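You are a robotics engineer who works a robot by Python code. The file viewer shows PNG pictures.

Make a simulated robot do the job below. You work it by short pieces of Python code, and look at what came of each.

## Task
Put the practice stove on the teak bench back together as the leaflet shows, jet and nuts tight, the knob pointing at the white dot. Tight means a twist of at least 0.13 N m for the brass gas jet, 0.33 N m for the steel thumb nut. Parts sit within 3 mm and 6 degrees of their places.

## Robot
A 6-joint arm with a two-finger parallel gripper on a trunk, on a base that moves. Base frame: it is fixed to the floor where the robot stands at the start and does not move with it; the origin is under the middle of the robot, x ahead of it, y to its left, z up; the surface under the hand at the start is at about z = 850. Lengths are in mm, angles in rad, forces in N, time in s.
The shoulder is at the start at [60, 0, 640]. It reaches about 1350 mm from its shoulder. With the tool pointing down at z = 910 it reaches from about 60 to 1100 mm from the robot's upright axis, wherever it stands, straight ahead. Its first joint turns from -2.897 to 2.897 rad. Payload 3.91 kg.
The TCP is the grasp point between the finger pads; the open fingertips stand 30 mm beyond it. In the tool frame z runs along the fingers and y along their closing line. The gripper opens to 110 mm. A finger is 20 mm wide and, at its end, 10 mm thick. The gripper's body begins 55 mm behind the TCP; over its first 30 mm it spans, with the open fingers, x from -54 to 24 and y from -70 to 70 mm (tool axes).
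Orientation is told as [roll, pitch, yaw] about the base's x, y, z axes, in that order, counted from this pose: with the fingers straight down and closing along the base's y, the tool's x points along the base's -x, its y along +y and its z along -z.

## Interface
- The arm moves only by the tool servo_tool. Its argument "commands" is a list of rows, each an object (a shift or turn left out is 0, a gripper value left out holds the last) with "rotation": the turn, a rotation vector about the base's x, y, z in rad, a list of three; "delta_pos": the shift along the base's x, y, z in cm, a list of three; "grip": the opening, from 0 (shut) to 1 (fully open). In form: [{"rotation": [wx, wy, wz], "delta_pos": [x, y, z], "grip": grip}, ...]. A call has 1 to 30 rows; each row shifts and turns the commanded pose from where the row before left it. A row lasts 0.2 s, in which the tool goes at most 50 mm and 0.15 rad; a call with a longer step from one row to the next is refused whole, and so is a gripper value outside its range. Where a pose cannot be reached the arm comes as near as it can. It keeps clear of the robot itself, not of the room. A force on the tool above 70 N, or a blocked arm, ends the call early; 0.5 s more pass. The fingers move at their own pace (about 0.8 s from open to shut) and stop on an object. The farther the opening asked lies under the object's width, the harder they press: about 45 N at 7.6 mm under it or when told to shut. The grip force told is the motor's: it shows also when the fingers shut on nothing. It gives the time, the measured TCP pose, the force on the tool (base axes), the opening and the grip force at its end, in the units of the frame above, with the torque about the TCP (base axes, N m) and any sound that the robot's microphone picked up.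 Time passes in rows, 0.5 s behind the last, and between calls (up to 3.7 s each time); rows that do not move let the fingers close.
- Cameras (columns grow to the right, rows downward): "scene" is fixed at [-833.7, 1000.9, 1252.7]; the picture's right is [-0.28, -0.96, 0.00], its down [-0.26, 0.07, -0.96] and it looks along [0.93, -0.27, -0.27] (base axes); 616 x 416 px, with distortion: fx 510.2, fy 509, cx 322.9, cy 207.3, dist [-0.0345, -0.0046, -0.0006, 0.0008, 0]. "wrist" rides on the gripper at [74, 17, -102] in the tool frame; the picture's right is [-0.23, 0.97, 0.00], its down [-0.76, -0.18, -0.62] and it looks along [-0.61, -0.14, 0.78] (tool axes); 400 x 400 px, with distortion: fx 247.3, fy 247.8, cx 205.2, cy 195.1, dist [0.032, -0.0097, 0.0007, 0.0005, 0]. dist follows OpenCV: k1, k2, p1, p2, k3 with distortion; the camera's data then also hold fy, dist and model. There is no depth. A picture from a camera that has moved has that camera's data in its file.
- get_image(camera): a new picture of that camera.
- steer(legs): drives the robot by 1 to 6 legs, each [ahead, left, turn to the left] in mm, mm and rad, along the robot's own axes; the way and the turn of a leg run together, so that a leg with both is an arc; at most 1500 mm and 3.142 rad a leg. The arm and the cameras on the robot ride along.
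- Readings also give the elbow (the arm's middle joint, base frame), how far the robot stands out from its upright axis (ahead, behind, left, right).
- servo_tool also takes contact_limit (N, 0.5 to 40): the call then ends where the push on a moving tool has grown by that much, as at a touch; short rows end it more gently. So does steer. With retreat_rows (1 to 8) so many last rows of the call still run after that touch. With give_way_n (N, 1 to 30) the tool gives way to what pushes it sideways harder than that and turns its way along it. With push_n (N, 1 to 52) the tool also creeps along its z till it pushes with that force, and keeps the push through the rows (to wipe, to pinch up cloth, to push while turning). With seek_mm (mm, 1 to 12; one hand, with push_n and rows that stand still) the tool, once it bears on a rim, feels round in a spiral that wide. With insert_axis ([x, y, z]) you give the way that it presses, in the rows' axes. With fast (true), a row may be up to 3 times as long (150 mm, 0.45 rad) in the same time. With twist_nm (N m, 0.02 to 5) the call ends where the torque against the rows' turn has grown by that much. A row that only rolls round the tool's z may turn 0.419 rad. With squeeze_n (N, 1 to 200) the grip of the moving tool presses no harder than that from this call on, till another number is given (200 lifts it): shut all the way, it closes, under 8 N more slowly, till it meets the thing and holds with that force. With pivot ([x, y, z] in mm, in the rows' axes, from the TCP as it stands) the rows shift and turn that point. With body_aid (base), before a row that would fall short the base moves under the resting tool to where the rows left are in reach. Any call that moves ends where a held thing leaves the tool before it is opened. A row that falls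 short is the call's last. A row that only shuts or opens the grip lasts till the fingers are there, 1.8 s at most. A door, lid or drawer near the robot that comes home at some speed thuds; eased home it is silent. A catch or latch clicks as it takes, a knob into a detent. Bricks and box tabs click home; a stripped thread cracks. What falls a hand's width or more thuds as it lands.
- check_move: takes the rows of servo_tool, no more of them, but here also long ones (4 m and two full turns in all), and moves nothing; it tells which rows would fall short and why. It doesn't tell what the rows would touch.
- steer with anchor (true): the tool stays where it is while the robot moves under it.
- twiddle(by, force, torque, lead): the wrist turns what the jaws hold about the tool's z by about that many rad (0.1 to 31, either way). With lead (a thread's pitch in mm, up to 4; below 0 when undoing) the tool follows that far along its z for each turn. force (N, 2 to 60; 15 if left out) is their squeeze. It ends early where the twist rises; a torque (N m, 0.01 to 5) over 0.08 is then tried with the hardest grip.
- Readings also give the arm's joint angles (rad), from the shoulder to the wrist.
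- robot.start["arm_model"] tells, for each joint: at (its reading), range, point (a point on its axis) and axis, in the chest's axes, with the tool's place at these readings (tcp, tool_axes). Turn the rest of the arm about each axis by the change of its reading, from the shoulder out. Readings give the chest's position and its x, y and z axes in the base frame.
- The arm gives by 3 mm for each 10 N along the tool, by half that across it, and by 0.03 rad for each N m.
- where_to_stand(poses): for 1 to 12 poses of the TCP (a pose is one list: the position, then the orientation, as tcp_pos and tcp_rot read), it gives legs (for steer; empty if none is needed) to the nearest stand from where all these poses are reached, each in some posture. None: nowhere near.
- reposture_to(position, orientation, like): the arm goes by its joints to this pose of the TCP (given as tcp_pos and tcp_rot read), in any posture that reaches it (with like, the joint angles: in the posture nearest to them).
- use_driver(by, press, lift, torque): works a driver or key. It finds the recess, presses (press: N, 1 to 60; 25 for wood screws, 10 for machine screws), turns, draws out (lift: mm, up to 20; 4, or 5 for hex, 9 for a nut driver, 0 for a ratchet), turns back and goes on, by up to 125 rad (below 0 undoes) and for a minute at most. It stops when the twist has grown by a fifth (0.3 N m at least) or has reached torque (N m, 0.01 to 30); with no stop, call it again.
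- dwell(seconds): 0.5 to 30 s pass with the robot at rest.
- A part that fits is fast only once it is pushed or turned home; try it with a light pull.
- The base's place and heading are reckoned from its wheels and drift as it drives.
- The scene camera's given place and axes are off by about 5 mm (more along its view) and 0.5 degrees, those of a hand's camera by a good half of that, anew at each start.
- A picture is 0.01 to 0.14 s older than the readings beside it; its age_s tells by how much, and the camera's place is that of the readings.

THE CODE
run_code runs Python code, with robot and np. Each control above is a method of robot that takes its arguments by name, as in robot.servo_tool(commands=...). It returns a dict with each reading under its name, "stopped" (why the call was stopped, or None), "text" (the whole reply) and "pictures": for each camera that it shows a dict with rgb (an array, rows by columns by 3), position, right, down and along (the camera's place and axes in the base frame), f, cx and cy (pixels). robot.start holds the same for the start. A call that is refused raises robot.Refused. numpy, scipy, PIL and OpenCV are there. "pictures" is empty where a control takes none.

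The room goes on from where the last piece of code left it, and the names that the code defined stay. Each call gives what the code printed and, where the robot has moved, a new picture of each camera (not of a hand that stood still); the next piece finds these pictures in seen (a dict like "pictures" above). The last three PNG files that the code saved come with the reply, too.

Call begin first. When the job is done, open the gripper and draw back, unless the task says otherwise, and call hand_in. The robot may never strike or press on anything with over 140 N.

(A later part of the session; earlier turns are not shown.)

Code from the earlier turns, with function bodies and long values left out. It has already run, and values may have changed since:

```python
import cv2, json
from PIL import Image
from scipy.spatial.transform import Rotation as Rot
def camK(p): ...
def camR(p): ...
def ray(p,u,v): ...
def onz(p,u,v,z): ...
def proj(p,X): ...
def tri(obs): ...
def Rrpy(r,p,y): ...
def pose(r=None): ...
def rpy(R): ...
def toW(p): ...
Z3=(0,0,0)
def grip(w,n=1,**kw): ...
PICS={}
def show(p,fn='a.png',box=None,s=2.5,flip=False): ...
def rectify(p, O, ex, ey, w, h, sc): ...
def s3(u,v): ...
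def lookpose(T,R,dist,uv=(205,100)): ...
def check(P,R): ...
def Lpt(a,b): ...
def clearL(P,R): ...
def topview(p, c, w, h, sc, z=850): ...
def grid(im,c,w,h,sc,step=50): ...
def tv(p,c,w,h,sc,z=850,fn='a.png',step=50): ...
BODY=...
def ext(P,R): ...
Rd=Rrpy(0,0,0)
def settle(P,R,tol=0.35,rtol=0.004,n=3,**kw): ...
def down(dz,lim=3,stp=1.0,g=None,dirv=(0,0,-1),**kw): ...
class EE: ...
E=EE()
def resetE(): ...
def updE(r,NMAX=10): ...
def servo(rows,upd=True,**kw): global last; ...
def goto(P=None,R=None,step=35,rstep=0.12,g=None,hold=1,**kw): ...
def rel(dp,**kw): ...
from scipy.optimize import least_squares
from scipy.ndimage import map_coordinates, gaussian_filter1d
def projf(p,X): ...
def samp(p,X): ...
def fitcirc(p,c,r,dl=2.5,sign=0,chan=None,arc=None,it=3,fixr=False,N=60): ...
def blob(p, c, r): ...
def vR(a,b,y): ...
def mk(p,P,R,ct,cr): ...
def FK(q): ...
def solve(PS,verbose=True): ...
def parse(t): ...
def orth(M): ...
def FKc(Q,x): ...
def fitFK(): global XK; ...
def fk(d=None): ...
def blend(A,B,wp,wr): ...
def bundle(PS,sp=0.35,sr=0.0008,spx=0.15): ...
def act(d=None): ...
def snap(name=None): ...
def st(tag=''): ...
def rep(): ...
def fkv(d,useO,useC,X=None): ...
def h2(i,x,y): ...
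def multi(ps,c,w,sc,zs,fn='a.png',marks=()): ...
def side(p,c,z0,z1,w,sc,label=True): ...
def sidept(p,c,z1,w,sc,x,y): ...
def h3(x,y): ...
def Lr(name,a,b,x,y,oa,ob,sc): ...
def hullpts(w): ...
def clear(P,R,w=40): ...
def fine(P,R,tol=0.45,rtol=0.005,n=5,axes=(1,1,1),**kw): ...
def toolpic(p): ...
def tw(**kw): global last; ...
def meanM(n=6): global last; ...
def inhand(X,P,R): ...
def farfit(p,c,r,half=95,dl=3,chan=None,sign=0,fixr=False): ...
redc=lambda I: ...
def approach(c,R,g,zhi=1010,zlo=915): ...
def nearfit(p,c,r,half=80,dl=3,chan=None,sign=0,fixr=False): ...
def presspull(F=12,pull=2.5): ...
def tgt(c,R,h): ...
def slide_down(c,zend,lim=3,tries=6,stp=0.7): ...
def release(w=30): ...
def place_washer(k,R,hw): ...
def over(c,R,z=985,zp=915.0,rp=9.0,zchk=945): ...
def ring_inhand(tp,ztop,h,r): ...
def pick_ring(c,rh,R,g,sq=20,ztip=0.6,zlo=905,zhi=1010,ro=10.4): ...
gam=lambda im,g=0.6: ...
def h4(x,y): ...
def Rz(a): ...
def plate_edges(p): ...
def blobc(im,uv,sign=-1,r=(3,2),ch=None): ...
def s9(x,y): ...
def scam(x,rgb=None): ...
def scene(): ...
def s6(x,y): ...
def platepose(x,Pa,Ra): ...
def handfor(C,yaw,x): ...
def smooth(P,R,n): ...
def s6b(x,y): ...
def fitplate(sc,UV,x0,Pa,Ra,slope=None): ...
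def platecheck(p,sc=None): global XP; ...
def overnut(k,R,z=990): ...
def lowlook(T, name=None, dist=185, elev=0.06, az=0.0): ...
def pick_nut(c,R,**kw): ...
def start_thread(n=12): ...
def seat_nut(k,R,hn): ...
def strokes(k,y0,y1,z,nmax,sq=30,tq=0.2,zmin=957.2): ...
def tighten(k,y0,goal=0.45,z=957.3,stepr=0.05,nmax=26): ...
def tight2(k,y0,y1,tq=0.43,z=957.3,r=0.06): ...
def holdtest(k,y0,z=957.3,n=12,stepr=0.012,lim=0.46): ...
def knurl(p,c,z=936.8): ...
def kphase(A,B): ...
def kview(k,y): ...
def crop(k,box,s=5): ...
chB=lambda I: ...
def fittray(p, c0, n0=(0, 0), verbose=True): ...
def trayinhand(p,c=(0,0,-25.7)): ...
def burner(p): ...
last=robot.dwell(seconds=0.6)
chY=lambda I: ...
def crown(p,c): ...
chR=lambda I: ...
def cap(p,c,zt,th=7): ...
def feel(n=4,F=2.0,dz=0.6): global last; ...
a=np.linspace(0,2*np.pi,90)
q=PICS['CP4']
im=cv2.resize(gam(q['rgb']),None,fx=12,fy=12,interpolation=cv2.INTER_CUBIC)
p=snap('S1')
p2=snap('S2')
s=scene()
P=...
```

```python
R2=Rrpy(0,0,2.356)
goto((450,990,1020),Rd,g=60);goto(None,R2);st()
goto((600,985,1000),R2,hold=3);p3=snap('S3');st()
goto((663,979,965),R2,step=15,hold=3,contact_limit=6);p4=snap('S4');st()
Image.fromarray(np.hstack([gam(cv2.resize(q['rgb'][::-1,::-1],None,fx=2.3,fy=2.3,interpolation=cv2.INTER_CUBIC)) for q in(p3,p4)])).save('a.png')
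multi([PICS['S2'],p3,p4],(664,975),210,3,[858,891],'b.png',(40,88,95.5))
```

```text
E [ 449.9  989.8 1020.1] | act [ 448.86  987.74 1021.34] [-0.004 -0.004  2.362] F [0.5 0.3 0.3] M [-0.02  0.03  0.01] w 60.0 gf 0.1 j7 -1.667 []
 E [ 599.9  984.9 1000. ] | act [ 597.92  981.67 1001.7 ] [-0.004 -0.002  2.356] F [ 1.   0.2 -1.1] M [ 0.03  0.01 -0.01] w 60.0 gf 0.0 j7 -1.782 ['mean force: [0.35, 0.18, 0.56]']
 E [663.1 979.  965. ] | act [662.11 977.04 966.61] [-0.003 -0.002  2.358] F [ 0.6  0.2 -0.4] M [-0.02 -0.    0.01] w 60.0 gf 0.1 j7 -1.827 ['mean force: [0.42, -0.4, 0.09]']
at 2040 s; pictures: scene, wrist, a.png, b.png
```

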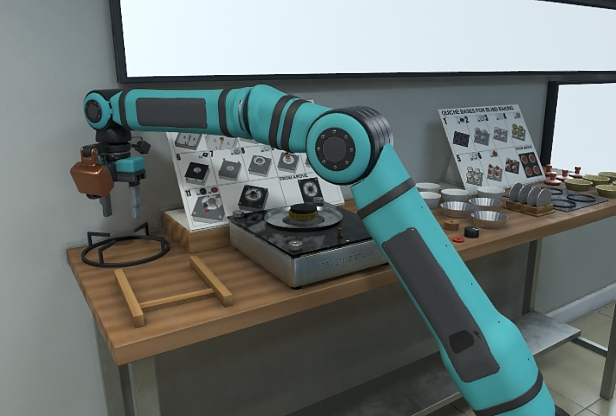

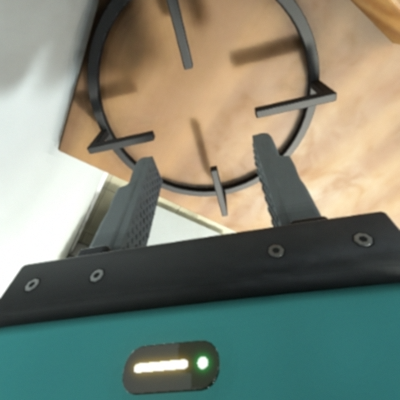

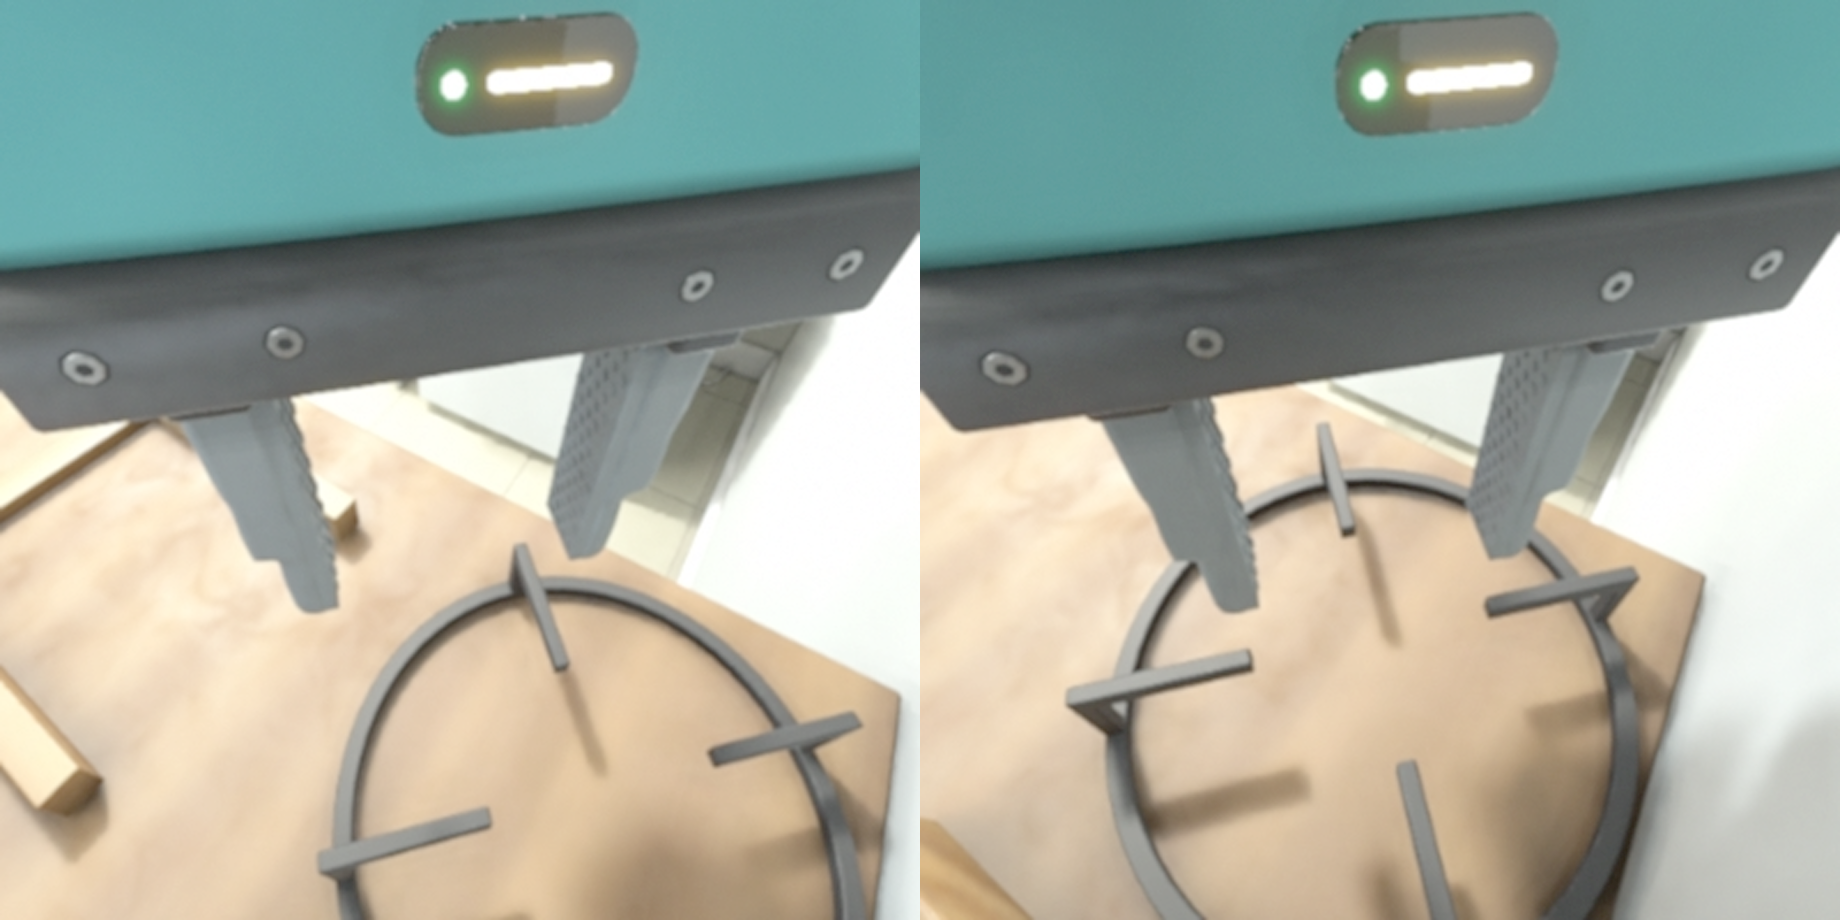

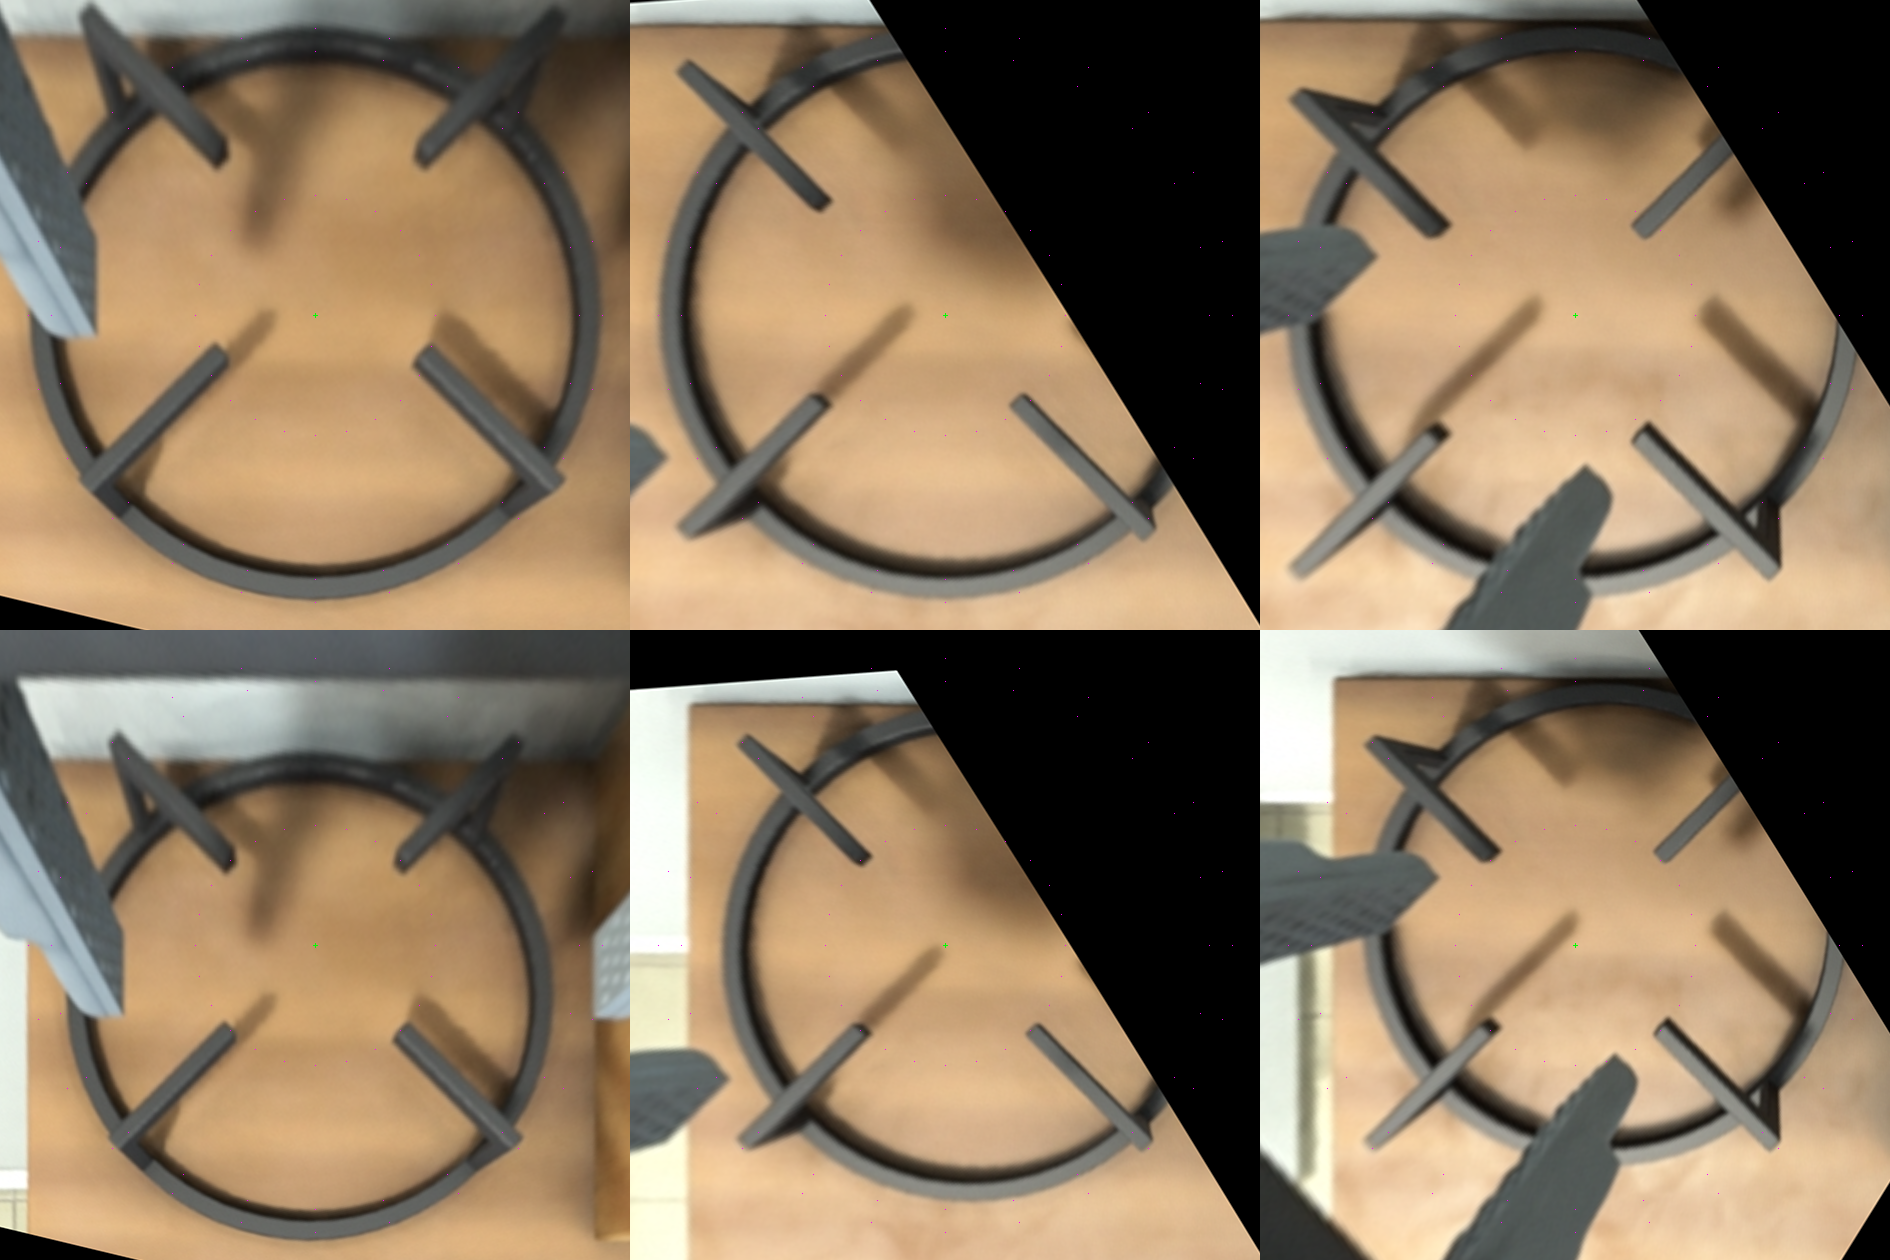

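```python
def fitsup(p,c0,yaw0=np.pi/4,free=(0,1,2,3,4,5),verbose=True,fn=None):
    # pose of the support: centre of the prong-top plane, rotation vector relative to yaw0
    x=np.array([c0[0],c0[1],c0[2],0,0,0.]);free=list(free)
    for dl in(3.5,2.5,1.8,1.3):
        Rr=Rot.from_rotvec(x[3:]).as_matrix()@Rz(yaw0);o=Rr.T@(p['position']-x[:3]);M=[]
        for k in range(4):
            u=np.array([np.cos(k*np.pi/2),np.sin(k*np.pi/2),0]);v=np.array([-u[1],u[0],0])
            for sg in(-1,1):
                top=(o@v*sg-3)<0
                for r in np.arange(44,84,3.): M.append((u*r+v*sg*3+[0,0,0 if top else -SH],v*sg,0 if top else 1))
            if o@u>42:
                for y in(-1,0,1): M.append((u*RT+v*y,-u,0))
        for a in np.radians(np.arange(0,360,3)):
            if abs((np.degrees(a)+45)%90-45)<12: continue
            u=np.array([np.cos(a),np.sin(a),0])
            if o@u<90: M.append((u*RO+[0,0,-RH],u,2))
            if o@u>92: M.append((u*RI+[0,0,-RH],-u,3))
        X0=np.array([m[0] for m in M]);N=np.array([m[1] for m in M]);K=np.array([m[2] for m in M]);t=np.arange(-dl,dl,0.1)
        I,uv=samp(p,x[:3]+(X0[:,None]+N[:,None]*t[None,:,None])@Rr.T)
        G=np.gradient(gaussian_filter1d(I[...,0]*1.0,2,axis=1),axis=1);j=G.argmax(1);q=uv[np.arange(len(j)),j]
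        ok=(j>0)&(j<len(t)-1)&(q[:,0]>2)&(q[:,0]<397)&(q[:,1]>2)&(q[:,1]<258-0.13*q[:,0])&(G.max(1)>1.0)
        X0,N,K,q=X0[ok],N[ok],K[ok],q[ok];D=np.array([ray(p,*w) for w in q])
        def f(yf):
            y=x.copy();y[free]=yf;Rr=Rot.from_rotvec(y[3:]).as_matrix()@Rz(yaw0);o=Rr.T@(p['position']-y[:3]);d=D@Rr
            Q=o+d*((X0[:,2]-o[2])/d[:,2])[:,None];return ((Q-X0)*N).sum(1)
        s=least_squares(f,x[free],loss='cauchy',f_scale=0.3,x_scale=np.array([1,1,1,.01,.01,.01])[free]);x[free]=s.x
    e=f(x[free])
    if verbose: print('sup',x[:3].round(2),'rot',x[3:].round(3),'n',len(e),'inl',(abs(e)<0.5).sum(),'med by kind',[round(float(np.median(e[K==k])),2) if (K==k).any() else None for k in range(4)])
    if fn:
        im=cv2.resize(gam(p['rgb']),None,fx=3,fy=3,interpolation=cv2.INTER_CUBIC)
        for (u,v),ee in zip(q,e): cv2.circle(im,(int((u+.5)*3),int((v+.5)*3)),2,(0,255,0) if abs(ee)<0.5 else (255,0,0),-1)
        Image.fromarray(im[:800][::-1,::-1].copy()).save(fn)
    return x
SH,RT,RO,RI,RH=7.,39.,95.,87.5,33.
for k in('S1','S2','S3','S4'): x=fitsup(PICS[k],(665,975,891),free=(0,1,2,5))
goto((665,977,938),R2,g=48,step=8,contact_limit=5);print(fine((665,975,932),R2,axes=(1,1,0.3)));p=snap('S5');x=fitsup(p,(665,975,891),free=(0,1,2,5),fn='a.png')
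```

```text
sup [668.26 974.04 887.56] rot [ 0.     0.    -0.005] n 145 inl 94 med by kind [-0.41, 0.02, 0.58, 0.3]
sup [665.88 974.72 890.68] rot [ 0.     0.    -0.001] n 161 inl 110 med by kind [-0.19, -0.34, 0.17, 0.95]
sup [664.71 974.76 892.11] rot [ 0.     0.    -0.004] n 123 inl 109 med by kind [-0.18, -0.22, 0.01, None]
sup [664.99 975.66 891.85] rot [ 0.     0.    -0.002] n 138 inl 111 med by kind [-0.01, -0.44, -0.01, None]
[-0.43  0.06  2.29]
sup [664.22 975.34 891.84] rot [ 0.     0.    -0.002] n 136 inl 105 med by kind [-0.12, -0.41, -0.05, None]
at 2044 s; pictures: scene, wrist, a.png
```

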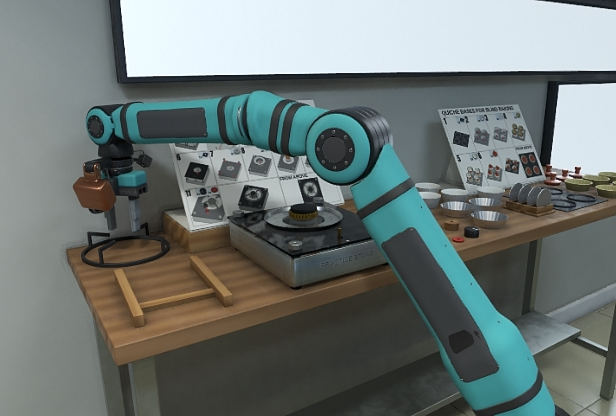

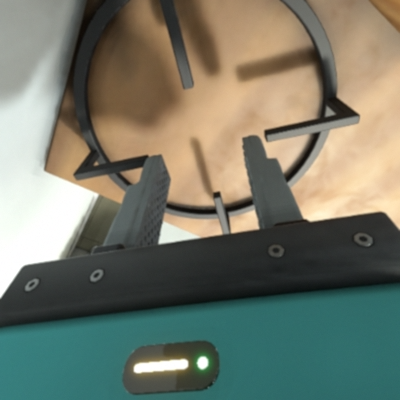

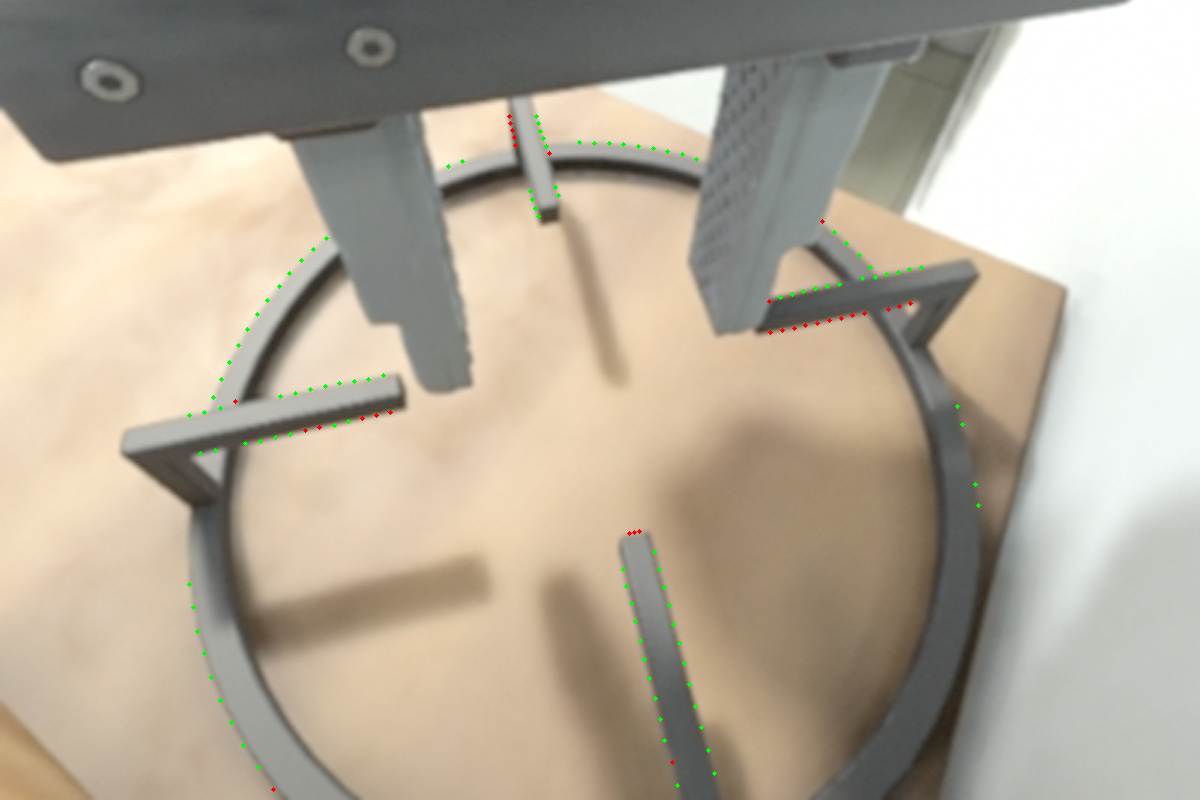

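```python
SH,RI=6.,87.
x=fitsup(p,(665,975,891),free=(0,1,2,5));c=x[:2].copy()
down(17,lim=3,stp=1.2);st();assert not last['stopped']
print(fine((c[0],c[1],915.0),R2,tol=0.7,n=4));st()
p=snap('S6');x=fitsup(p,(c[0],c[1],891.5),free=(0,1,2,5))
for w in(54,58,62):
    grip(w,n=3);st('w%d'%w)
p=snap('S7');x=fitsup(p,(c[0],c[1],891.5),fn='a.png')
```

```text
sup [664.25 975.25 891.89] rot [ 0.     0.    -0.002] n 135 inl 122 med by kind [-0.05, -0.11, 0.01, None]
 E [666.3 977.4 915.1] | act [665.06 973.56 917.63] [-0.002 -0.002  2.357] F [ 0.9 -0.2 -0.1] M [-0.   -0.03  0.01] w 48.2 gf 0.1 j7 -1.831 []
[ 0.26 -0.19  0.17]
 E [665.8 977.7 913. ] | act [664.5  975.06 915.17] [ 0.002 -0.001  2.357] F [0.3 0.1 0.1] M [-0.01 -0.04  0.02] w 48.2 gf 0.1 j7 -1.829 []
sup [665.01 974.81 891.62] rot [ 0.     0.    -0.001] n 123 inl 116 med by kind [-0.01, -0.09, -0.01, None]
w54 E [665.8 977.7 913. ] | act [664.7  974.98 915.02] [ 0.005 -0.002  2.357] F [ 0.3 -0.2  0.1] M [-0.02 -0.03  0.01] w 54.2 gf 0.0 j7 -1.829 ['mean force: [-0.01, -0.31, 0.08]']
w58 E [665.8 977.7 913. ] | act [664.56 974.85 915.32] [-0.004 -0.004  2.358] F [-0.6 -0.6 -0.1] M [ 0.02  0.03 -0.03] w 58.4 gf 0.0 j7 -1.831 ['mean force: [-0.07, -0.1, 0.09]']
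w62 E [665.8 977.7 913. ] | act [665.06 974.25 916.  ] [-0.004 -0.004  2.357] F [-0.7  0.4 -1.6] M [ 0.15 -0.11  0.02] w 60.4 gf 0.0 j7 -1.831 ['mean force: [-0.06, 0.48, -0.59]']
sup [664.92 974.33 891.98] rot [-0.001 -0.004 -0.002] n 120 inl 113 med by kind [-0.11, -0.19, -0.0, None]
at 2052 s; pictures: scene, wrist, a.png
```

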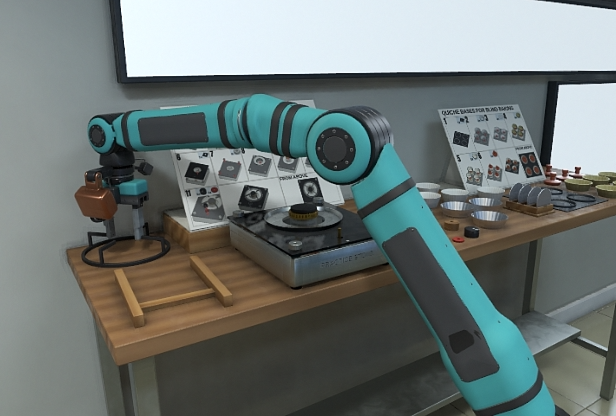

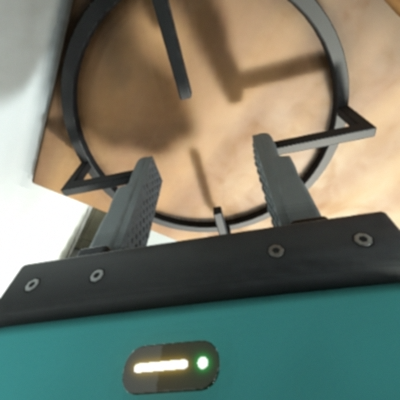

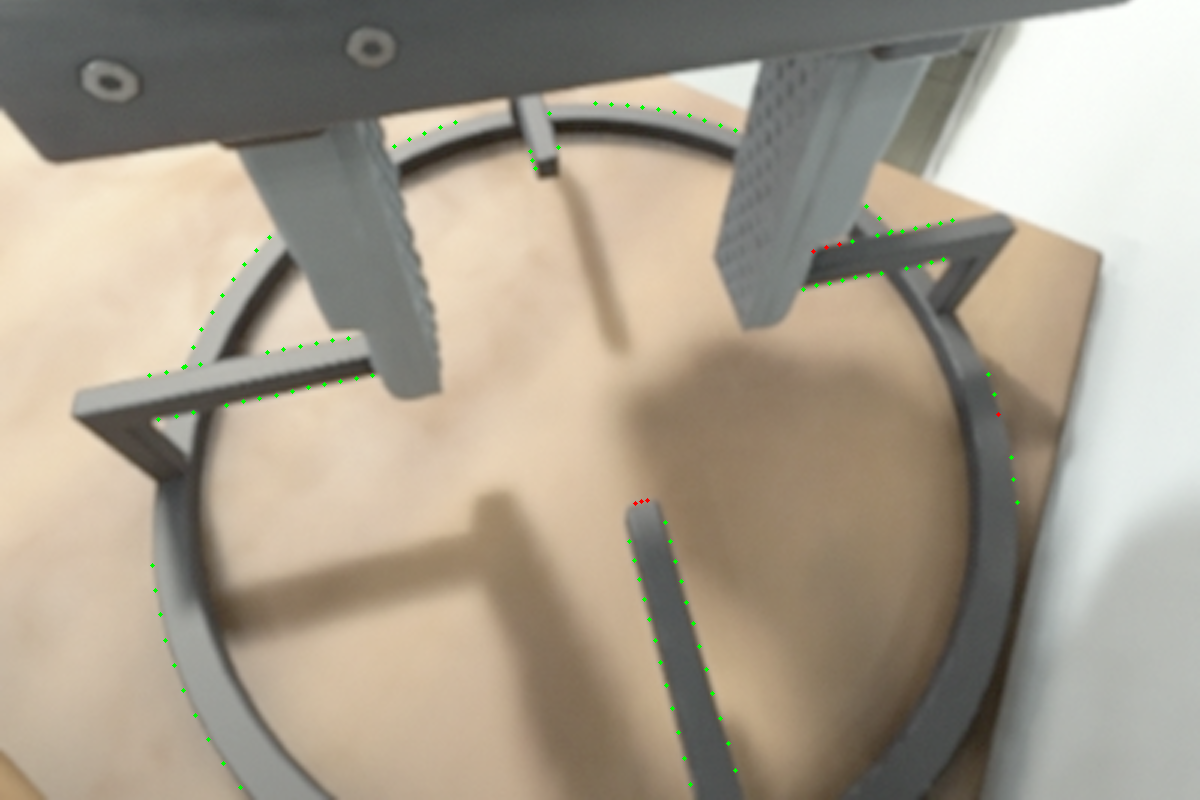

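```python
grip(66.5,n=3);st('w66')
def supinhand(p,**kw): return fitsup(toolpic(p),(0,0,-24),yaw0=0,**kw)
h0=supinhand(snap())
E.load=2.5
smooth(E.P+[-2,0,9],E.R,8);st('lift');h1=supinhand(snap())
last=robot.dwell(seconds=4);st('dwell');p=snap('S8');h2_=supinhand(p,fn='a.png')
```

```text
w66 E [665.8 977.7 913. ] | act [665.05 974.17 916.  ] [-0.002 -0.004  2.359] F [ 0.1 -0.3 -0.5] M [ 0.02 -0.07 -0.01] w 61.7 gf 0.0 j7 -1.833 ['mean force: [-0.04, -0.07, -0.8]']
sup [ -0.02   0.13 -23.92] rot [ 0.001  0.008 -0.003] n 124 inl 115 med by kind [-0.11, -0.1, 0.07, None]
lift E [663.8 977.6 922. ] | act [662.31 974.3  923.4 ] [-0.002 -0.004  2.357] F [-0.9 -0.5 -2.6] M [0. 0. 0.] w 61.7 gf 0.0 j7 -1.829 ['mean force: [-0.27, -0.13, -3.64]']
sup [  0.04   0.17 -23.97] rot [ 0.001  0.009 -0.003] n 123 inl 108 med by kind [-0.18, -0.11, 0.01, None]
dwell E [663.8 977.6 922. ] | act [662.31 974.3  923.4 ] [-0.002 -0.004  2.357] F [ 0.2  0.5 -3.9] M [ 0.01 -0.   -0.01] w 61.7 gf 0.0 j7 -1.829 ['mean force: [0.01, -0.06, -3.48]']
sup [ -0.05   0.12 -23.84] rot [ 0.     0.009 -0.004] n 123 inl 106 med by kind [-0.16, -0.1, -0.0, None]
at 2064 s; pictures: scene, wrist, a.png
```

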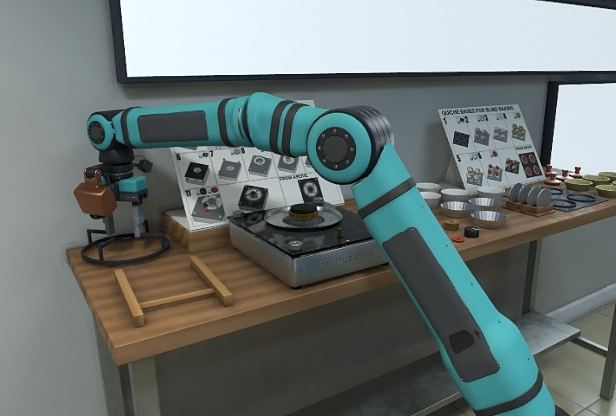

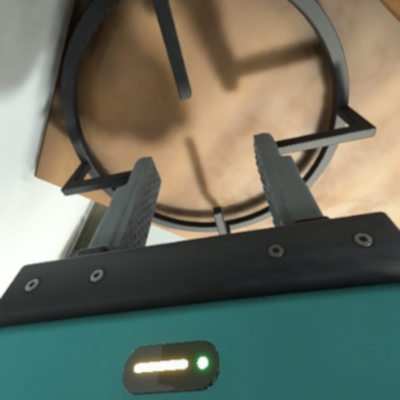

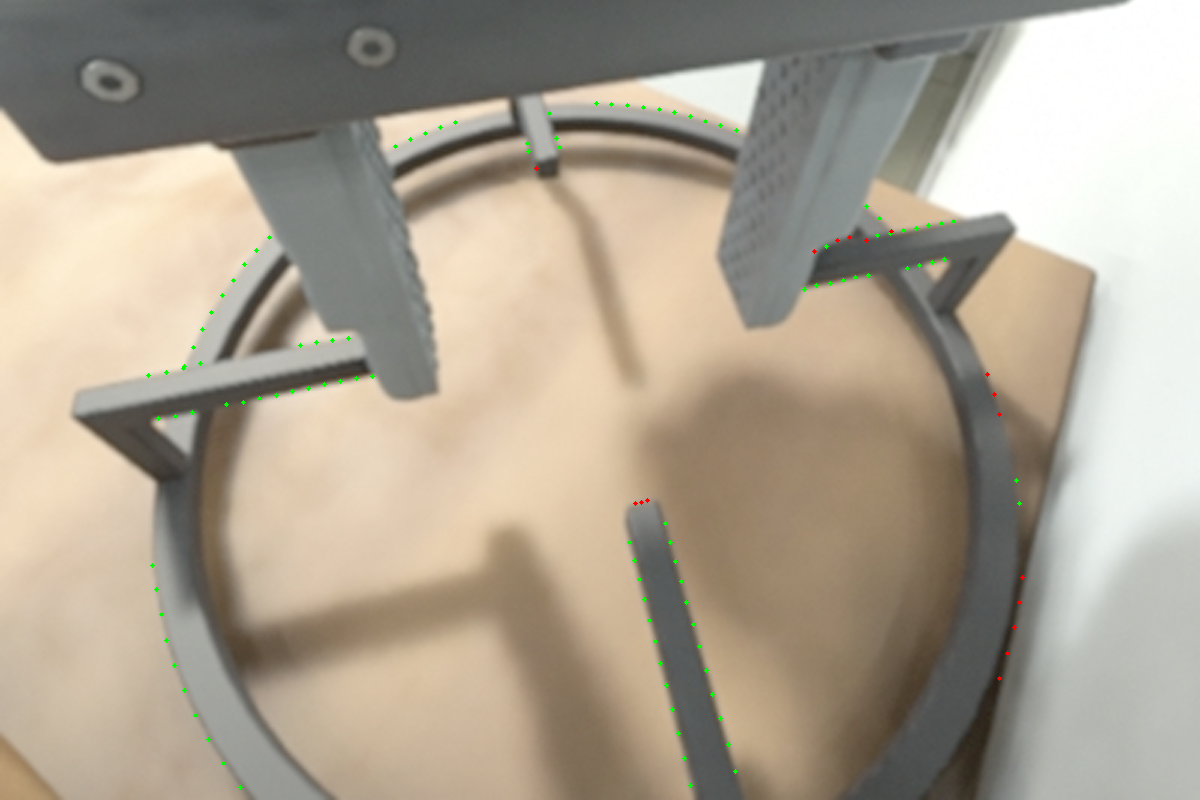

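```python
E.load=3.5
smooth((635,982,965),R2,12);supinhand(snap())
smooth((450,985,1040),R2,20);supinhand(snap());st()
print(check((436,644.5,1040),R2))
smooth((437,645.5,1040),R2,28);st();p=snap('S9');hs=supinhand(p,fn='a.png');xt=fittray(p,(435.8,644.2,927.3))
s=scene();show(s,'c.png',(245,150,365,240),10)
```

```text
sup [  0.18   0.12 -24.32] rot [ 0.002  0.006 -0.003] n 134 inl 129 med by kind [-0.1, -0.2, -0.0, None]
sup [  0.25   0.12 -24.4 ] rot [ 0.001  0.007 -0.002] n 133 inl 124 med by kind [-0.15, -0.11, -0.01, None]
 E [ 450.1  985.  1040. ] | act [ 449.54  983.35 1040.94] [-0.    -0.005  2.357] F [ 1.4 -0.3 -3.1] M [ 0.01  0.01 -0.01] w 61.7 gf 0.0 j7 -1.667 ['mean force: [-0.07, -0.01, -3.82]']
every row is in reach
 E [ 436.9  645.4 1039.9] | act [ 435.27  644.63 1039.88] [ 0.    -0.005  2.358] F [ 0.4 -0.  -3.2] M [ 0.    0.01 -0.01] w 61.7 gf 0.0 j7 -2.147 ['mean force: [-0.13, -0.18, -3.15]']
sup [  0.22   0.18 -24.31] rot [-0.001  0.008 -0.002] n 59 inl 51 med by kind [-0.09, -0.11, 0.01, None]
tray [434.94 644.47 927.91] tilt [-0.     0.005] n 168 inl 129
at 2077 s; pictures: scene, wrist, a.png, c.png
```

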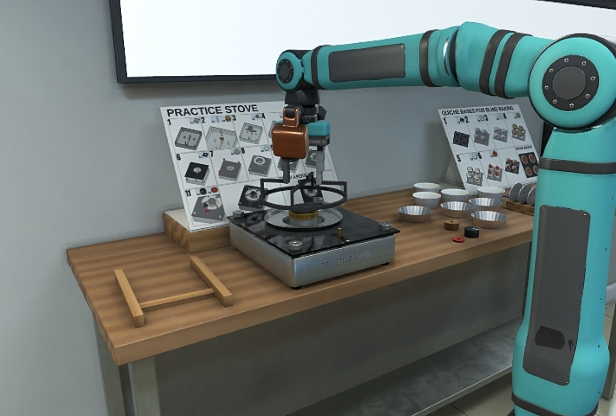

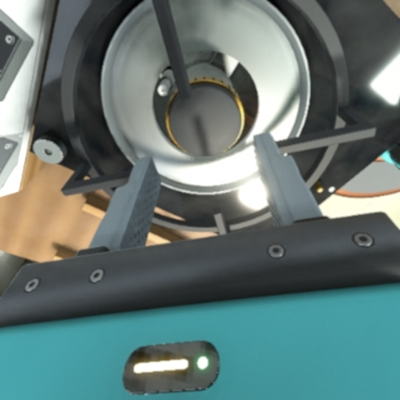

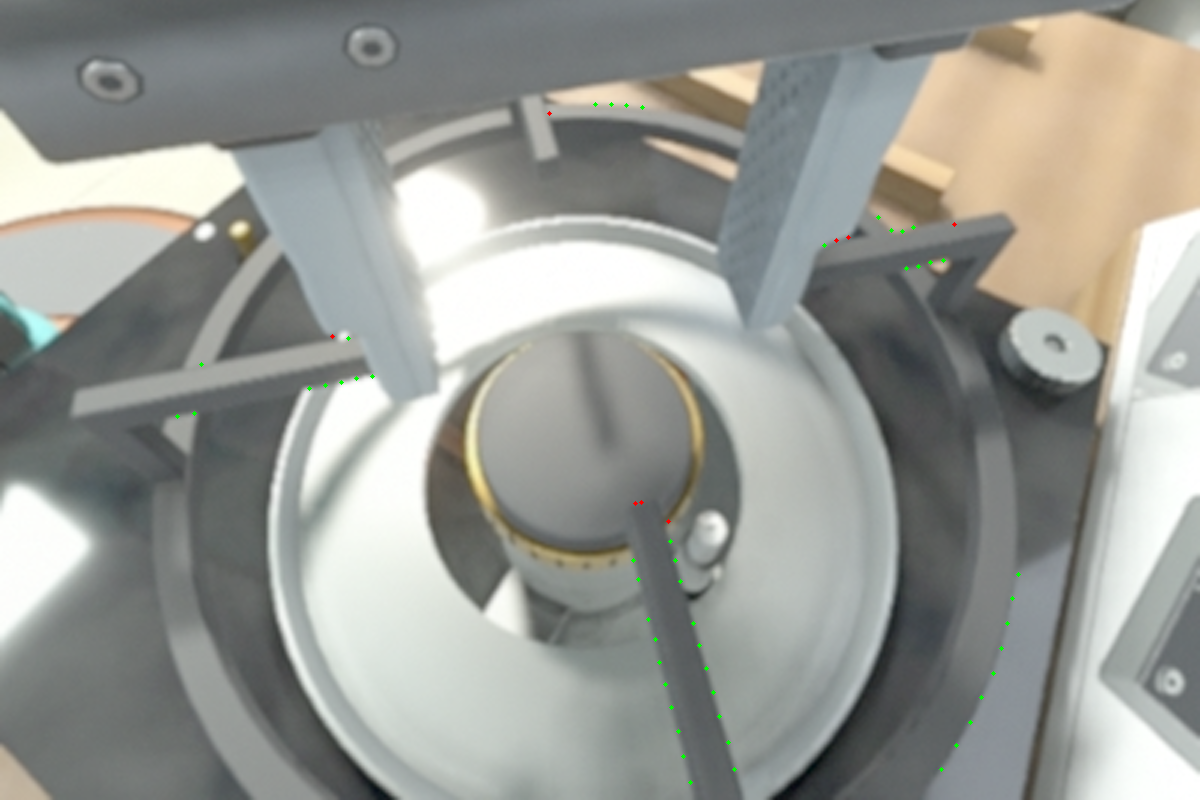

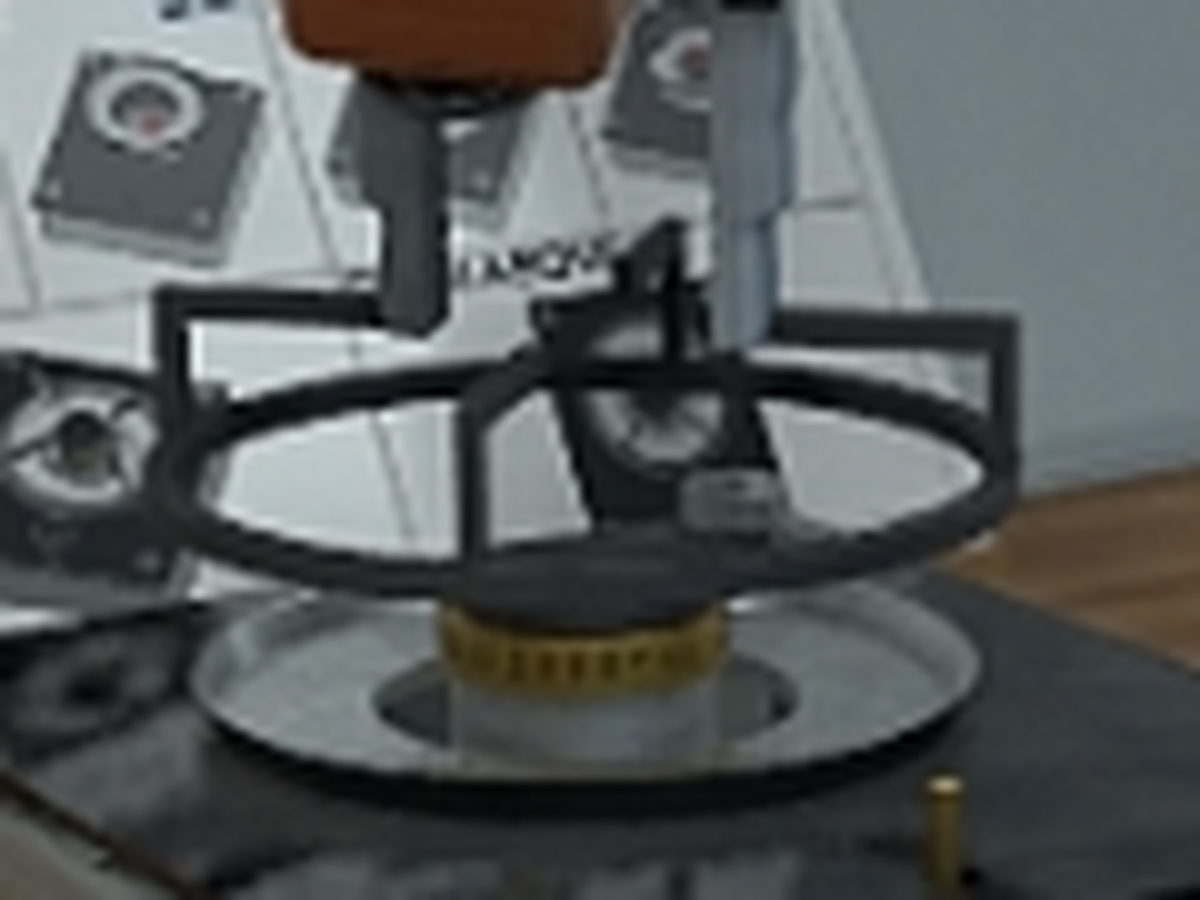

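```python
R2s=Rrpy(0,0,2.356+0.005)
smooth((436.5,645.0,1012),R2s,10);p=snap();xt=fittray(p,(435.8,644.2,927.3))
t=tgt((435.4,644.4),R2s,(0,0.15));print(t,fine((t[0],t[1],1008),R2s,axes=(1,1,0.3)));st()
p=snap('S10');xt=fittray(p,(435.8,644.2,927.3))
down(20,lim=3,stp=0.67,upd=False);st('seat')
p=snap('S11');xt=fittray(p,(435.8,644.2,927.3));show(gam(p['rgb']),'a.png',(0,0,400,260),3.5,True)
```

```text
tray [435.65 644.46 927.63] tilt [0.001 0.003] n 177 inl 130
[435.506 644.507] [-0.15 -0.68  1.86]
 E [ 435.3  646.2 1009.1] | act [ 435.35  643.82 1009.86] [-0.002 -0.001  2.359] F [ 0.6  0.5 -3.1] M [-0.01  0.01  0.  ] w 61.7 gf 0.0 j7 -2.149 []
tray [435.85 644.12 927.79] tilt [-0.008 -0.   ] n 178 inl 109
seat E [435.3 646.2 991.3] | act [435.48 644.55 990.95] [-0.    -0.002  2.36 ] F [-0.2  1.9 -0.2] M [-0.1   0.19 -0.02] w 61.7 gf 0.2 j7 -2.149 ["stopped in row 30: the force on the tool changed by as much as was asked; the commanded pose now lies on the row's line, as far along as the tool got"]
tray [435.44 644.47 927.37] tilt [-0.002  0.002] n 170 inl 117
at 2090 s; pictures: scene, wrist, a.png
```

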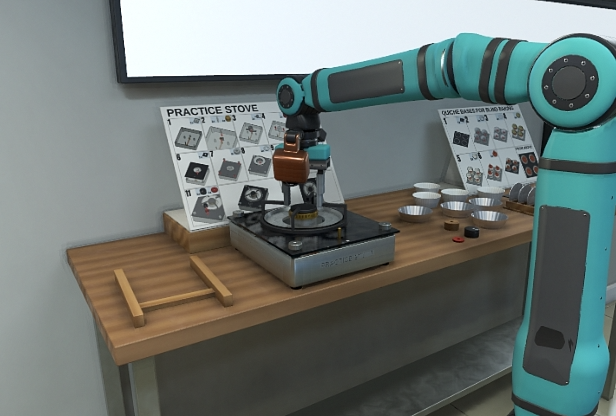

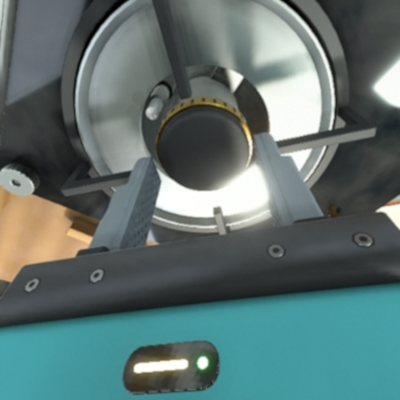

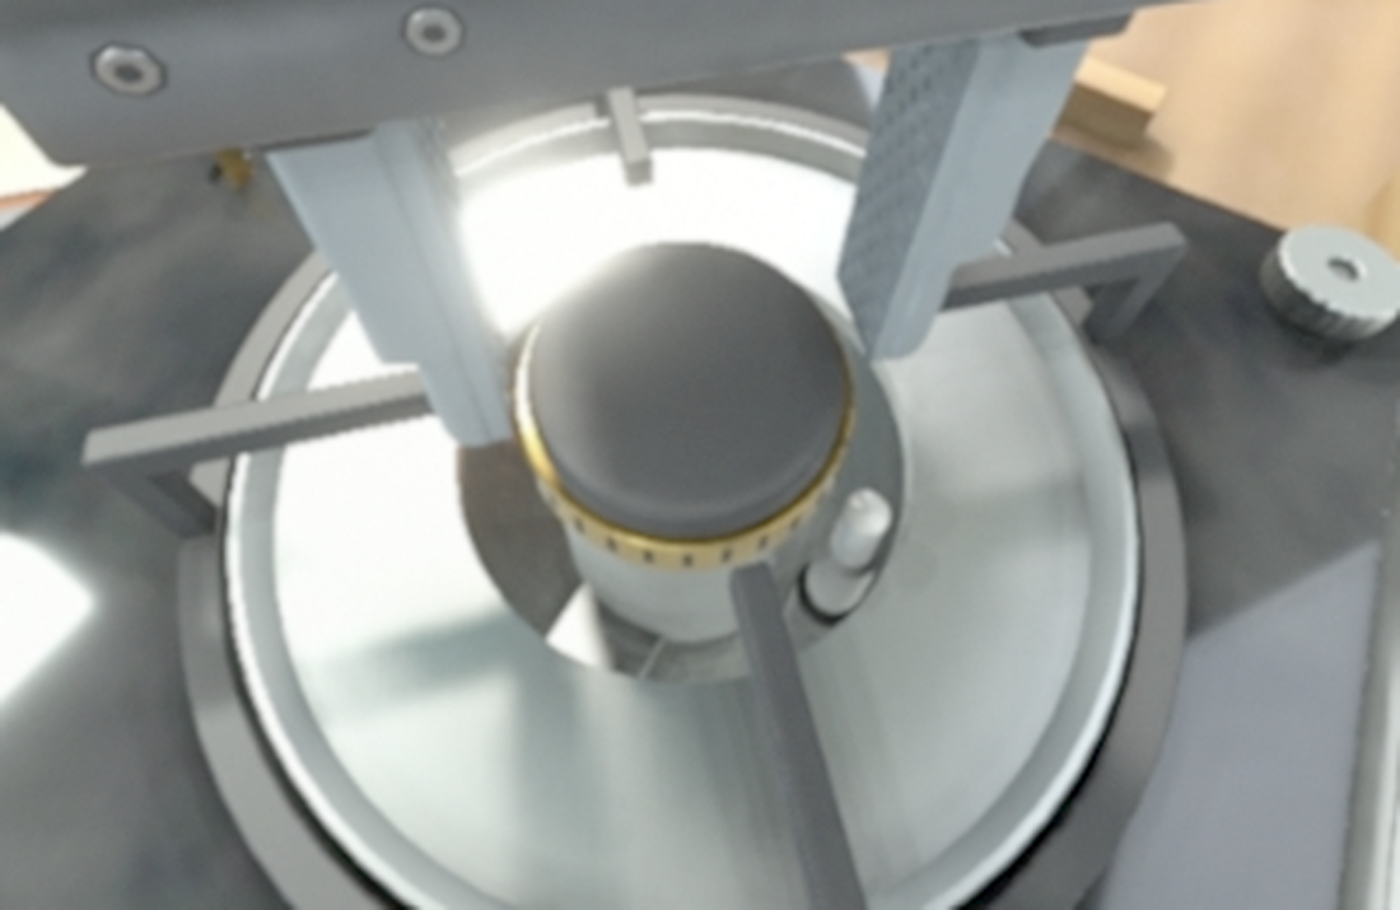

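```python
servo([((0,0,-0.4),Z3,None),(Z3,Z3,None)],upd=False)
grip(57,n=3);st('rel');E.load=0
goto(E.P+[0,0,24],None,step=4,contact_limit=3);st()
goto((425,645,1040),None,g=100);goto((425,645,1040),Rd,hold=3);p=snap('S12');xt=fittray(p,(435.8,644.2,927.3))
multi([p],(435.8,644.5),230,4,[932.5,965.5],'b.png',(39,87,95))
show(gam(p['rgb']),'a.png',(0,0,400,260),3.5,True)
```

```text
rel E [435.3 646.2 990.9] | act [435.39 645.2  989.61] [-0.    -0.002  2.36 ] F [-1.   0.8  0.6] M [ 0.01 -0.    0.02] w 56.5 gf 0.0 j7 -2.147 ['mean force: [0.21, -0.06, -0.09]']
 E [ 435.4  646.2 1013.9] | act [ 435.34  646.11 1013.97] [-0.    -0.002  2.361] F [-0.6  0.3  0.5] M [0.02 0.   0.  ] w 56.5 gf 0.1 j7 -2.145 []
tray [435.38 644.32 928.05] tilt [-0.002 -0.001] n 218 inl 192
at 2100 s; pictures: scene, wrist, b.png, a.png
```

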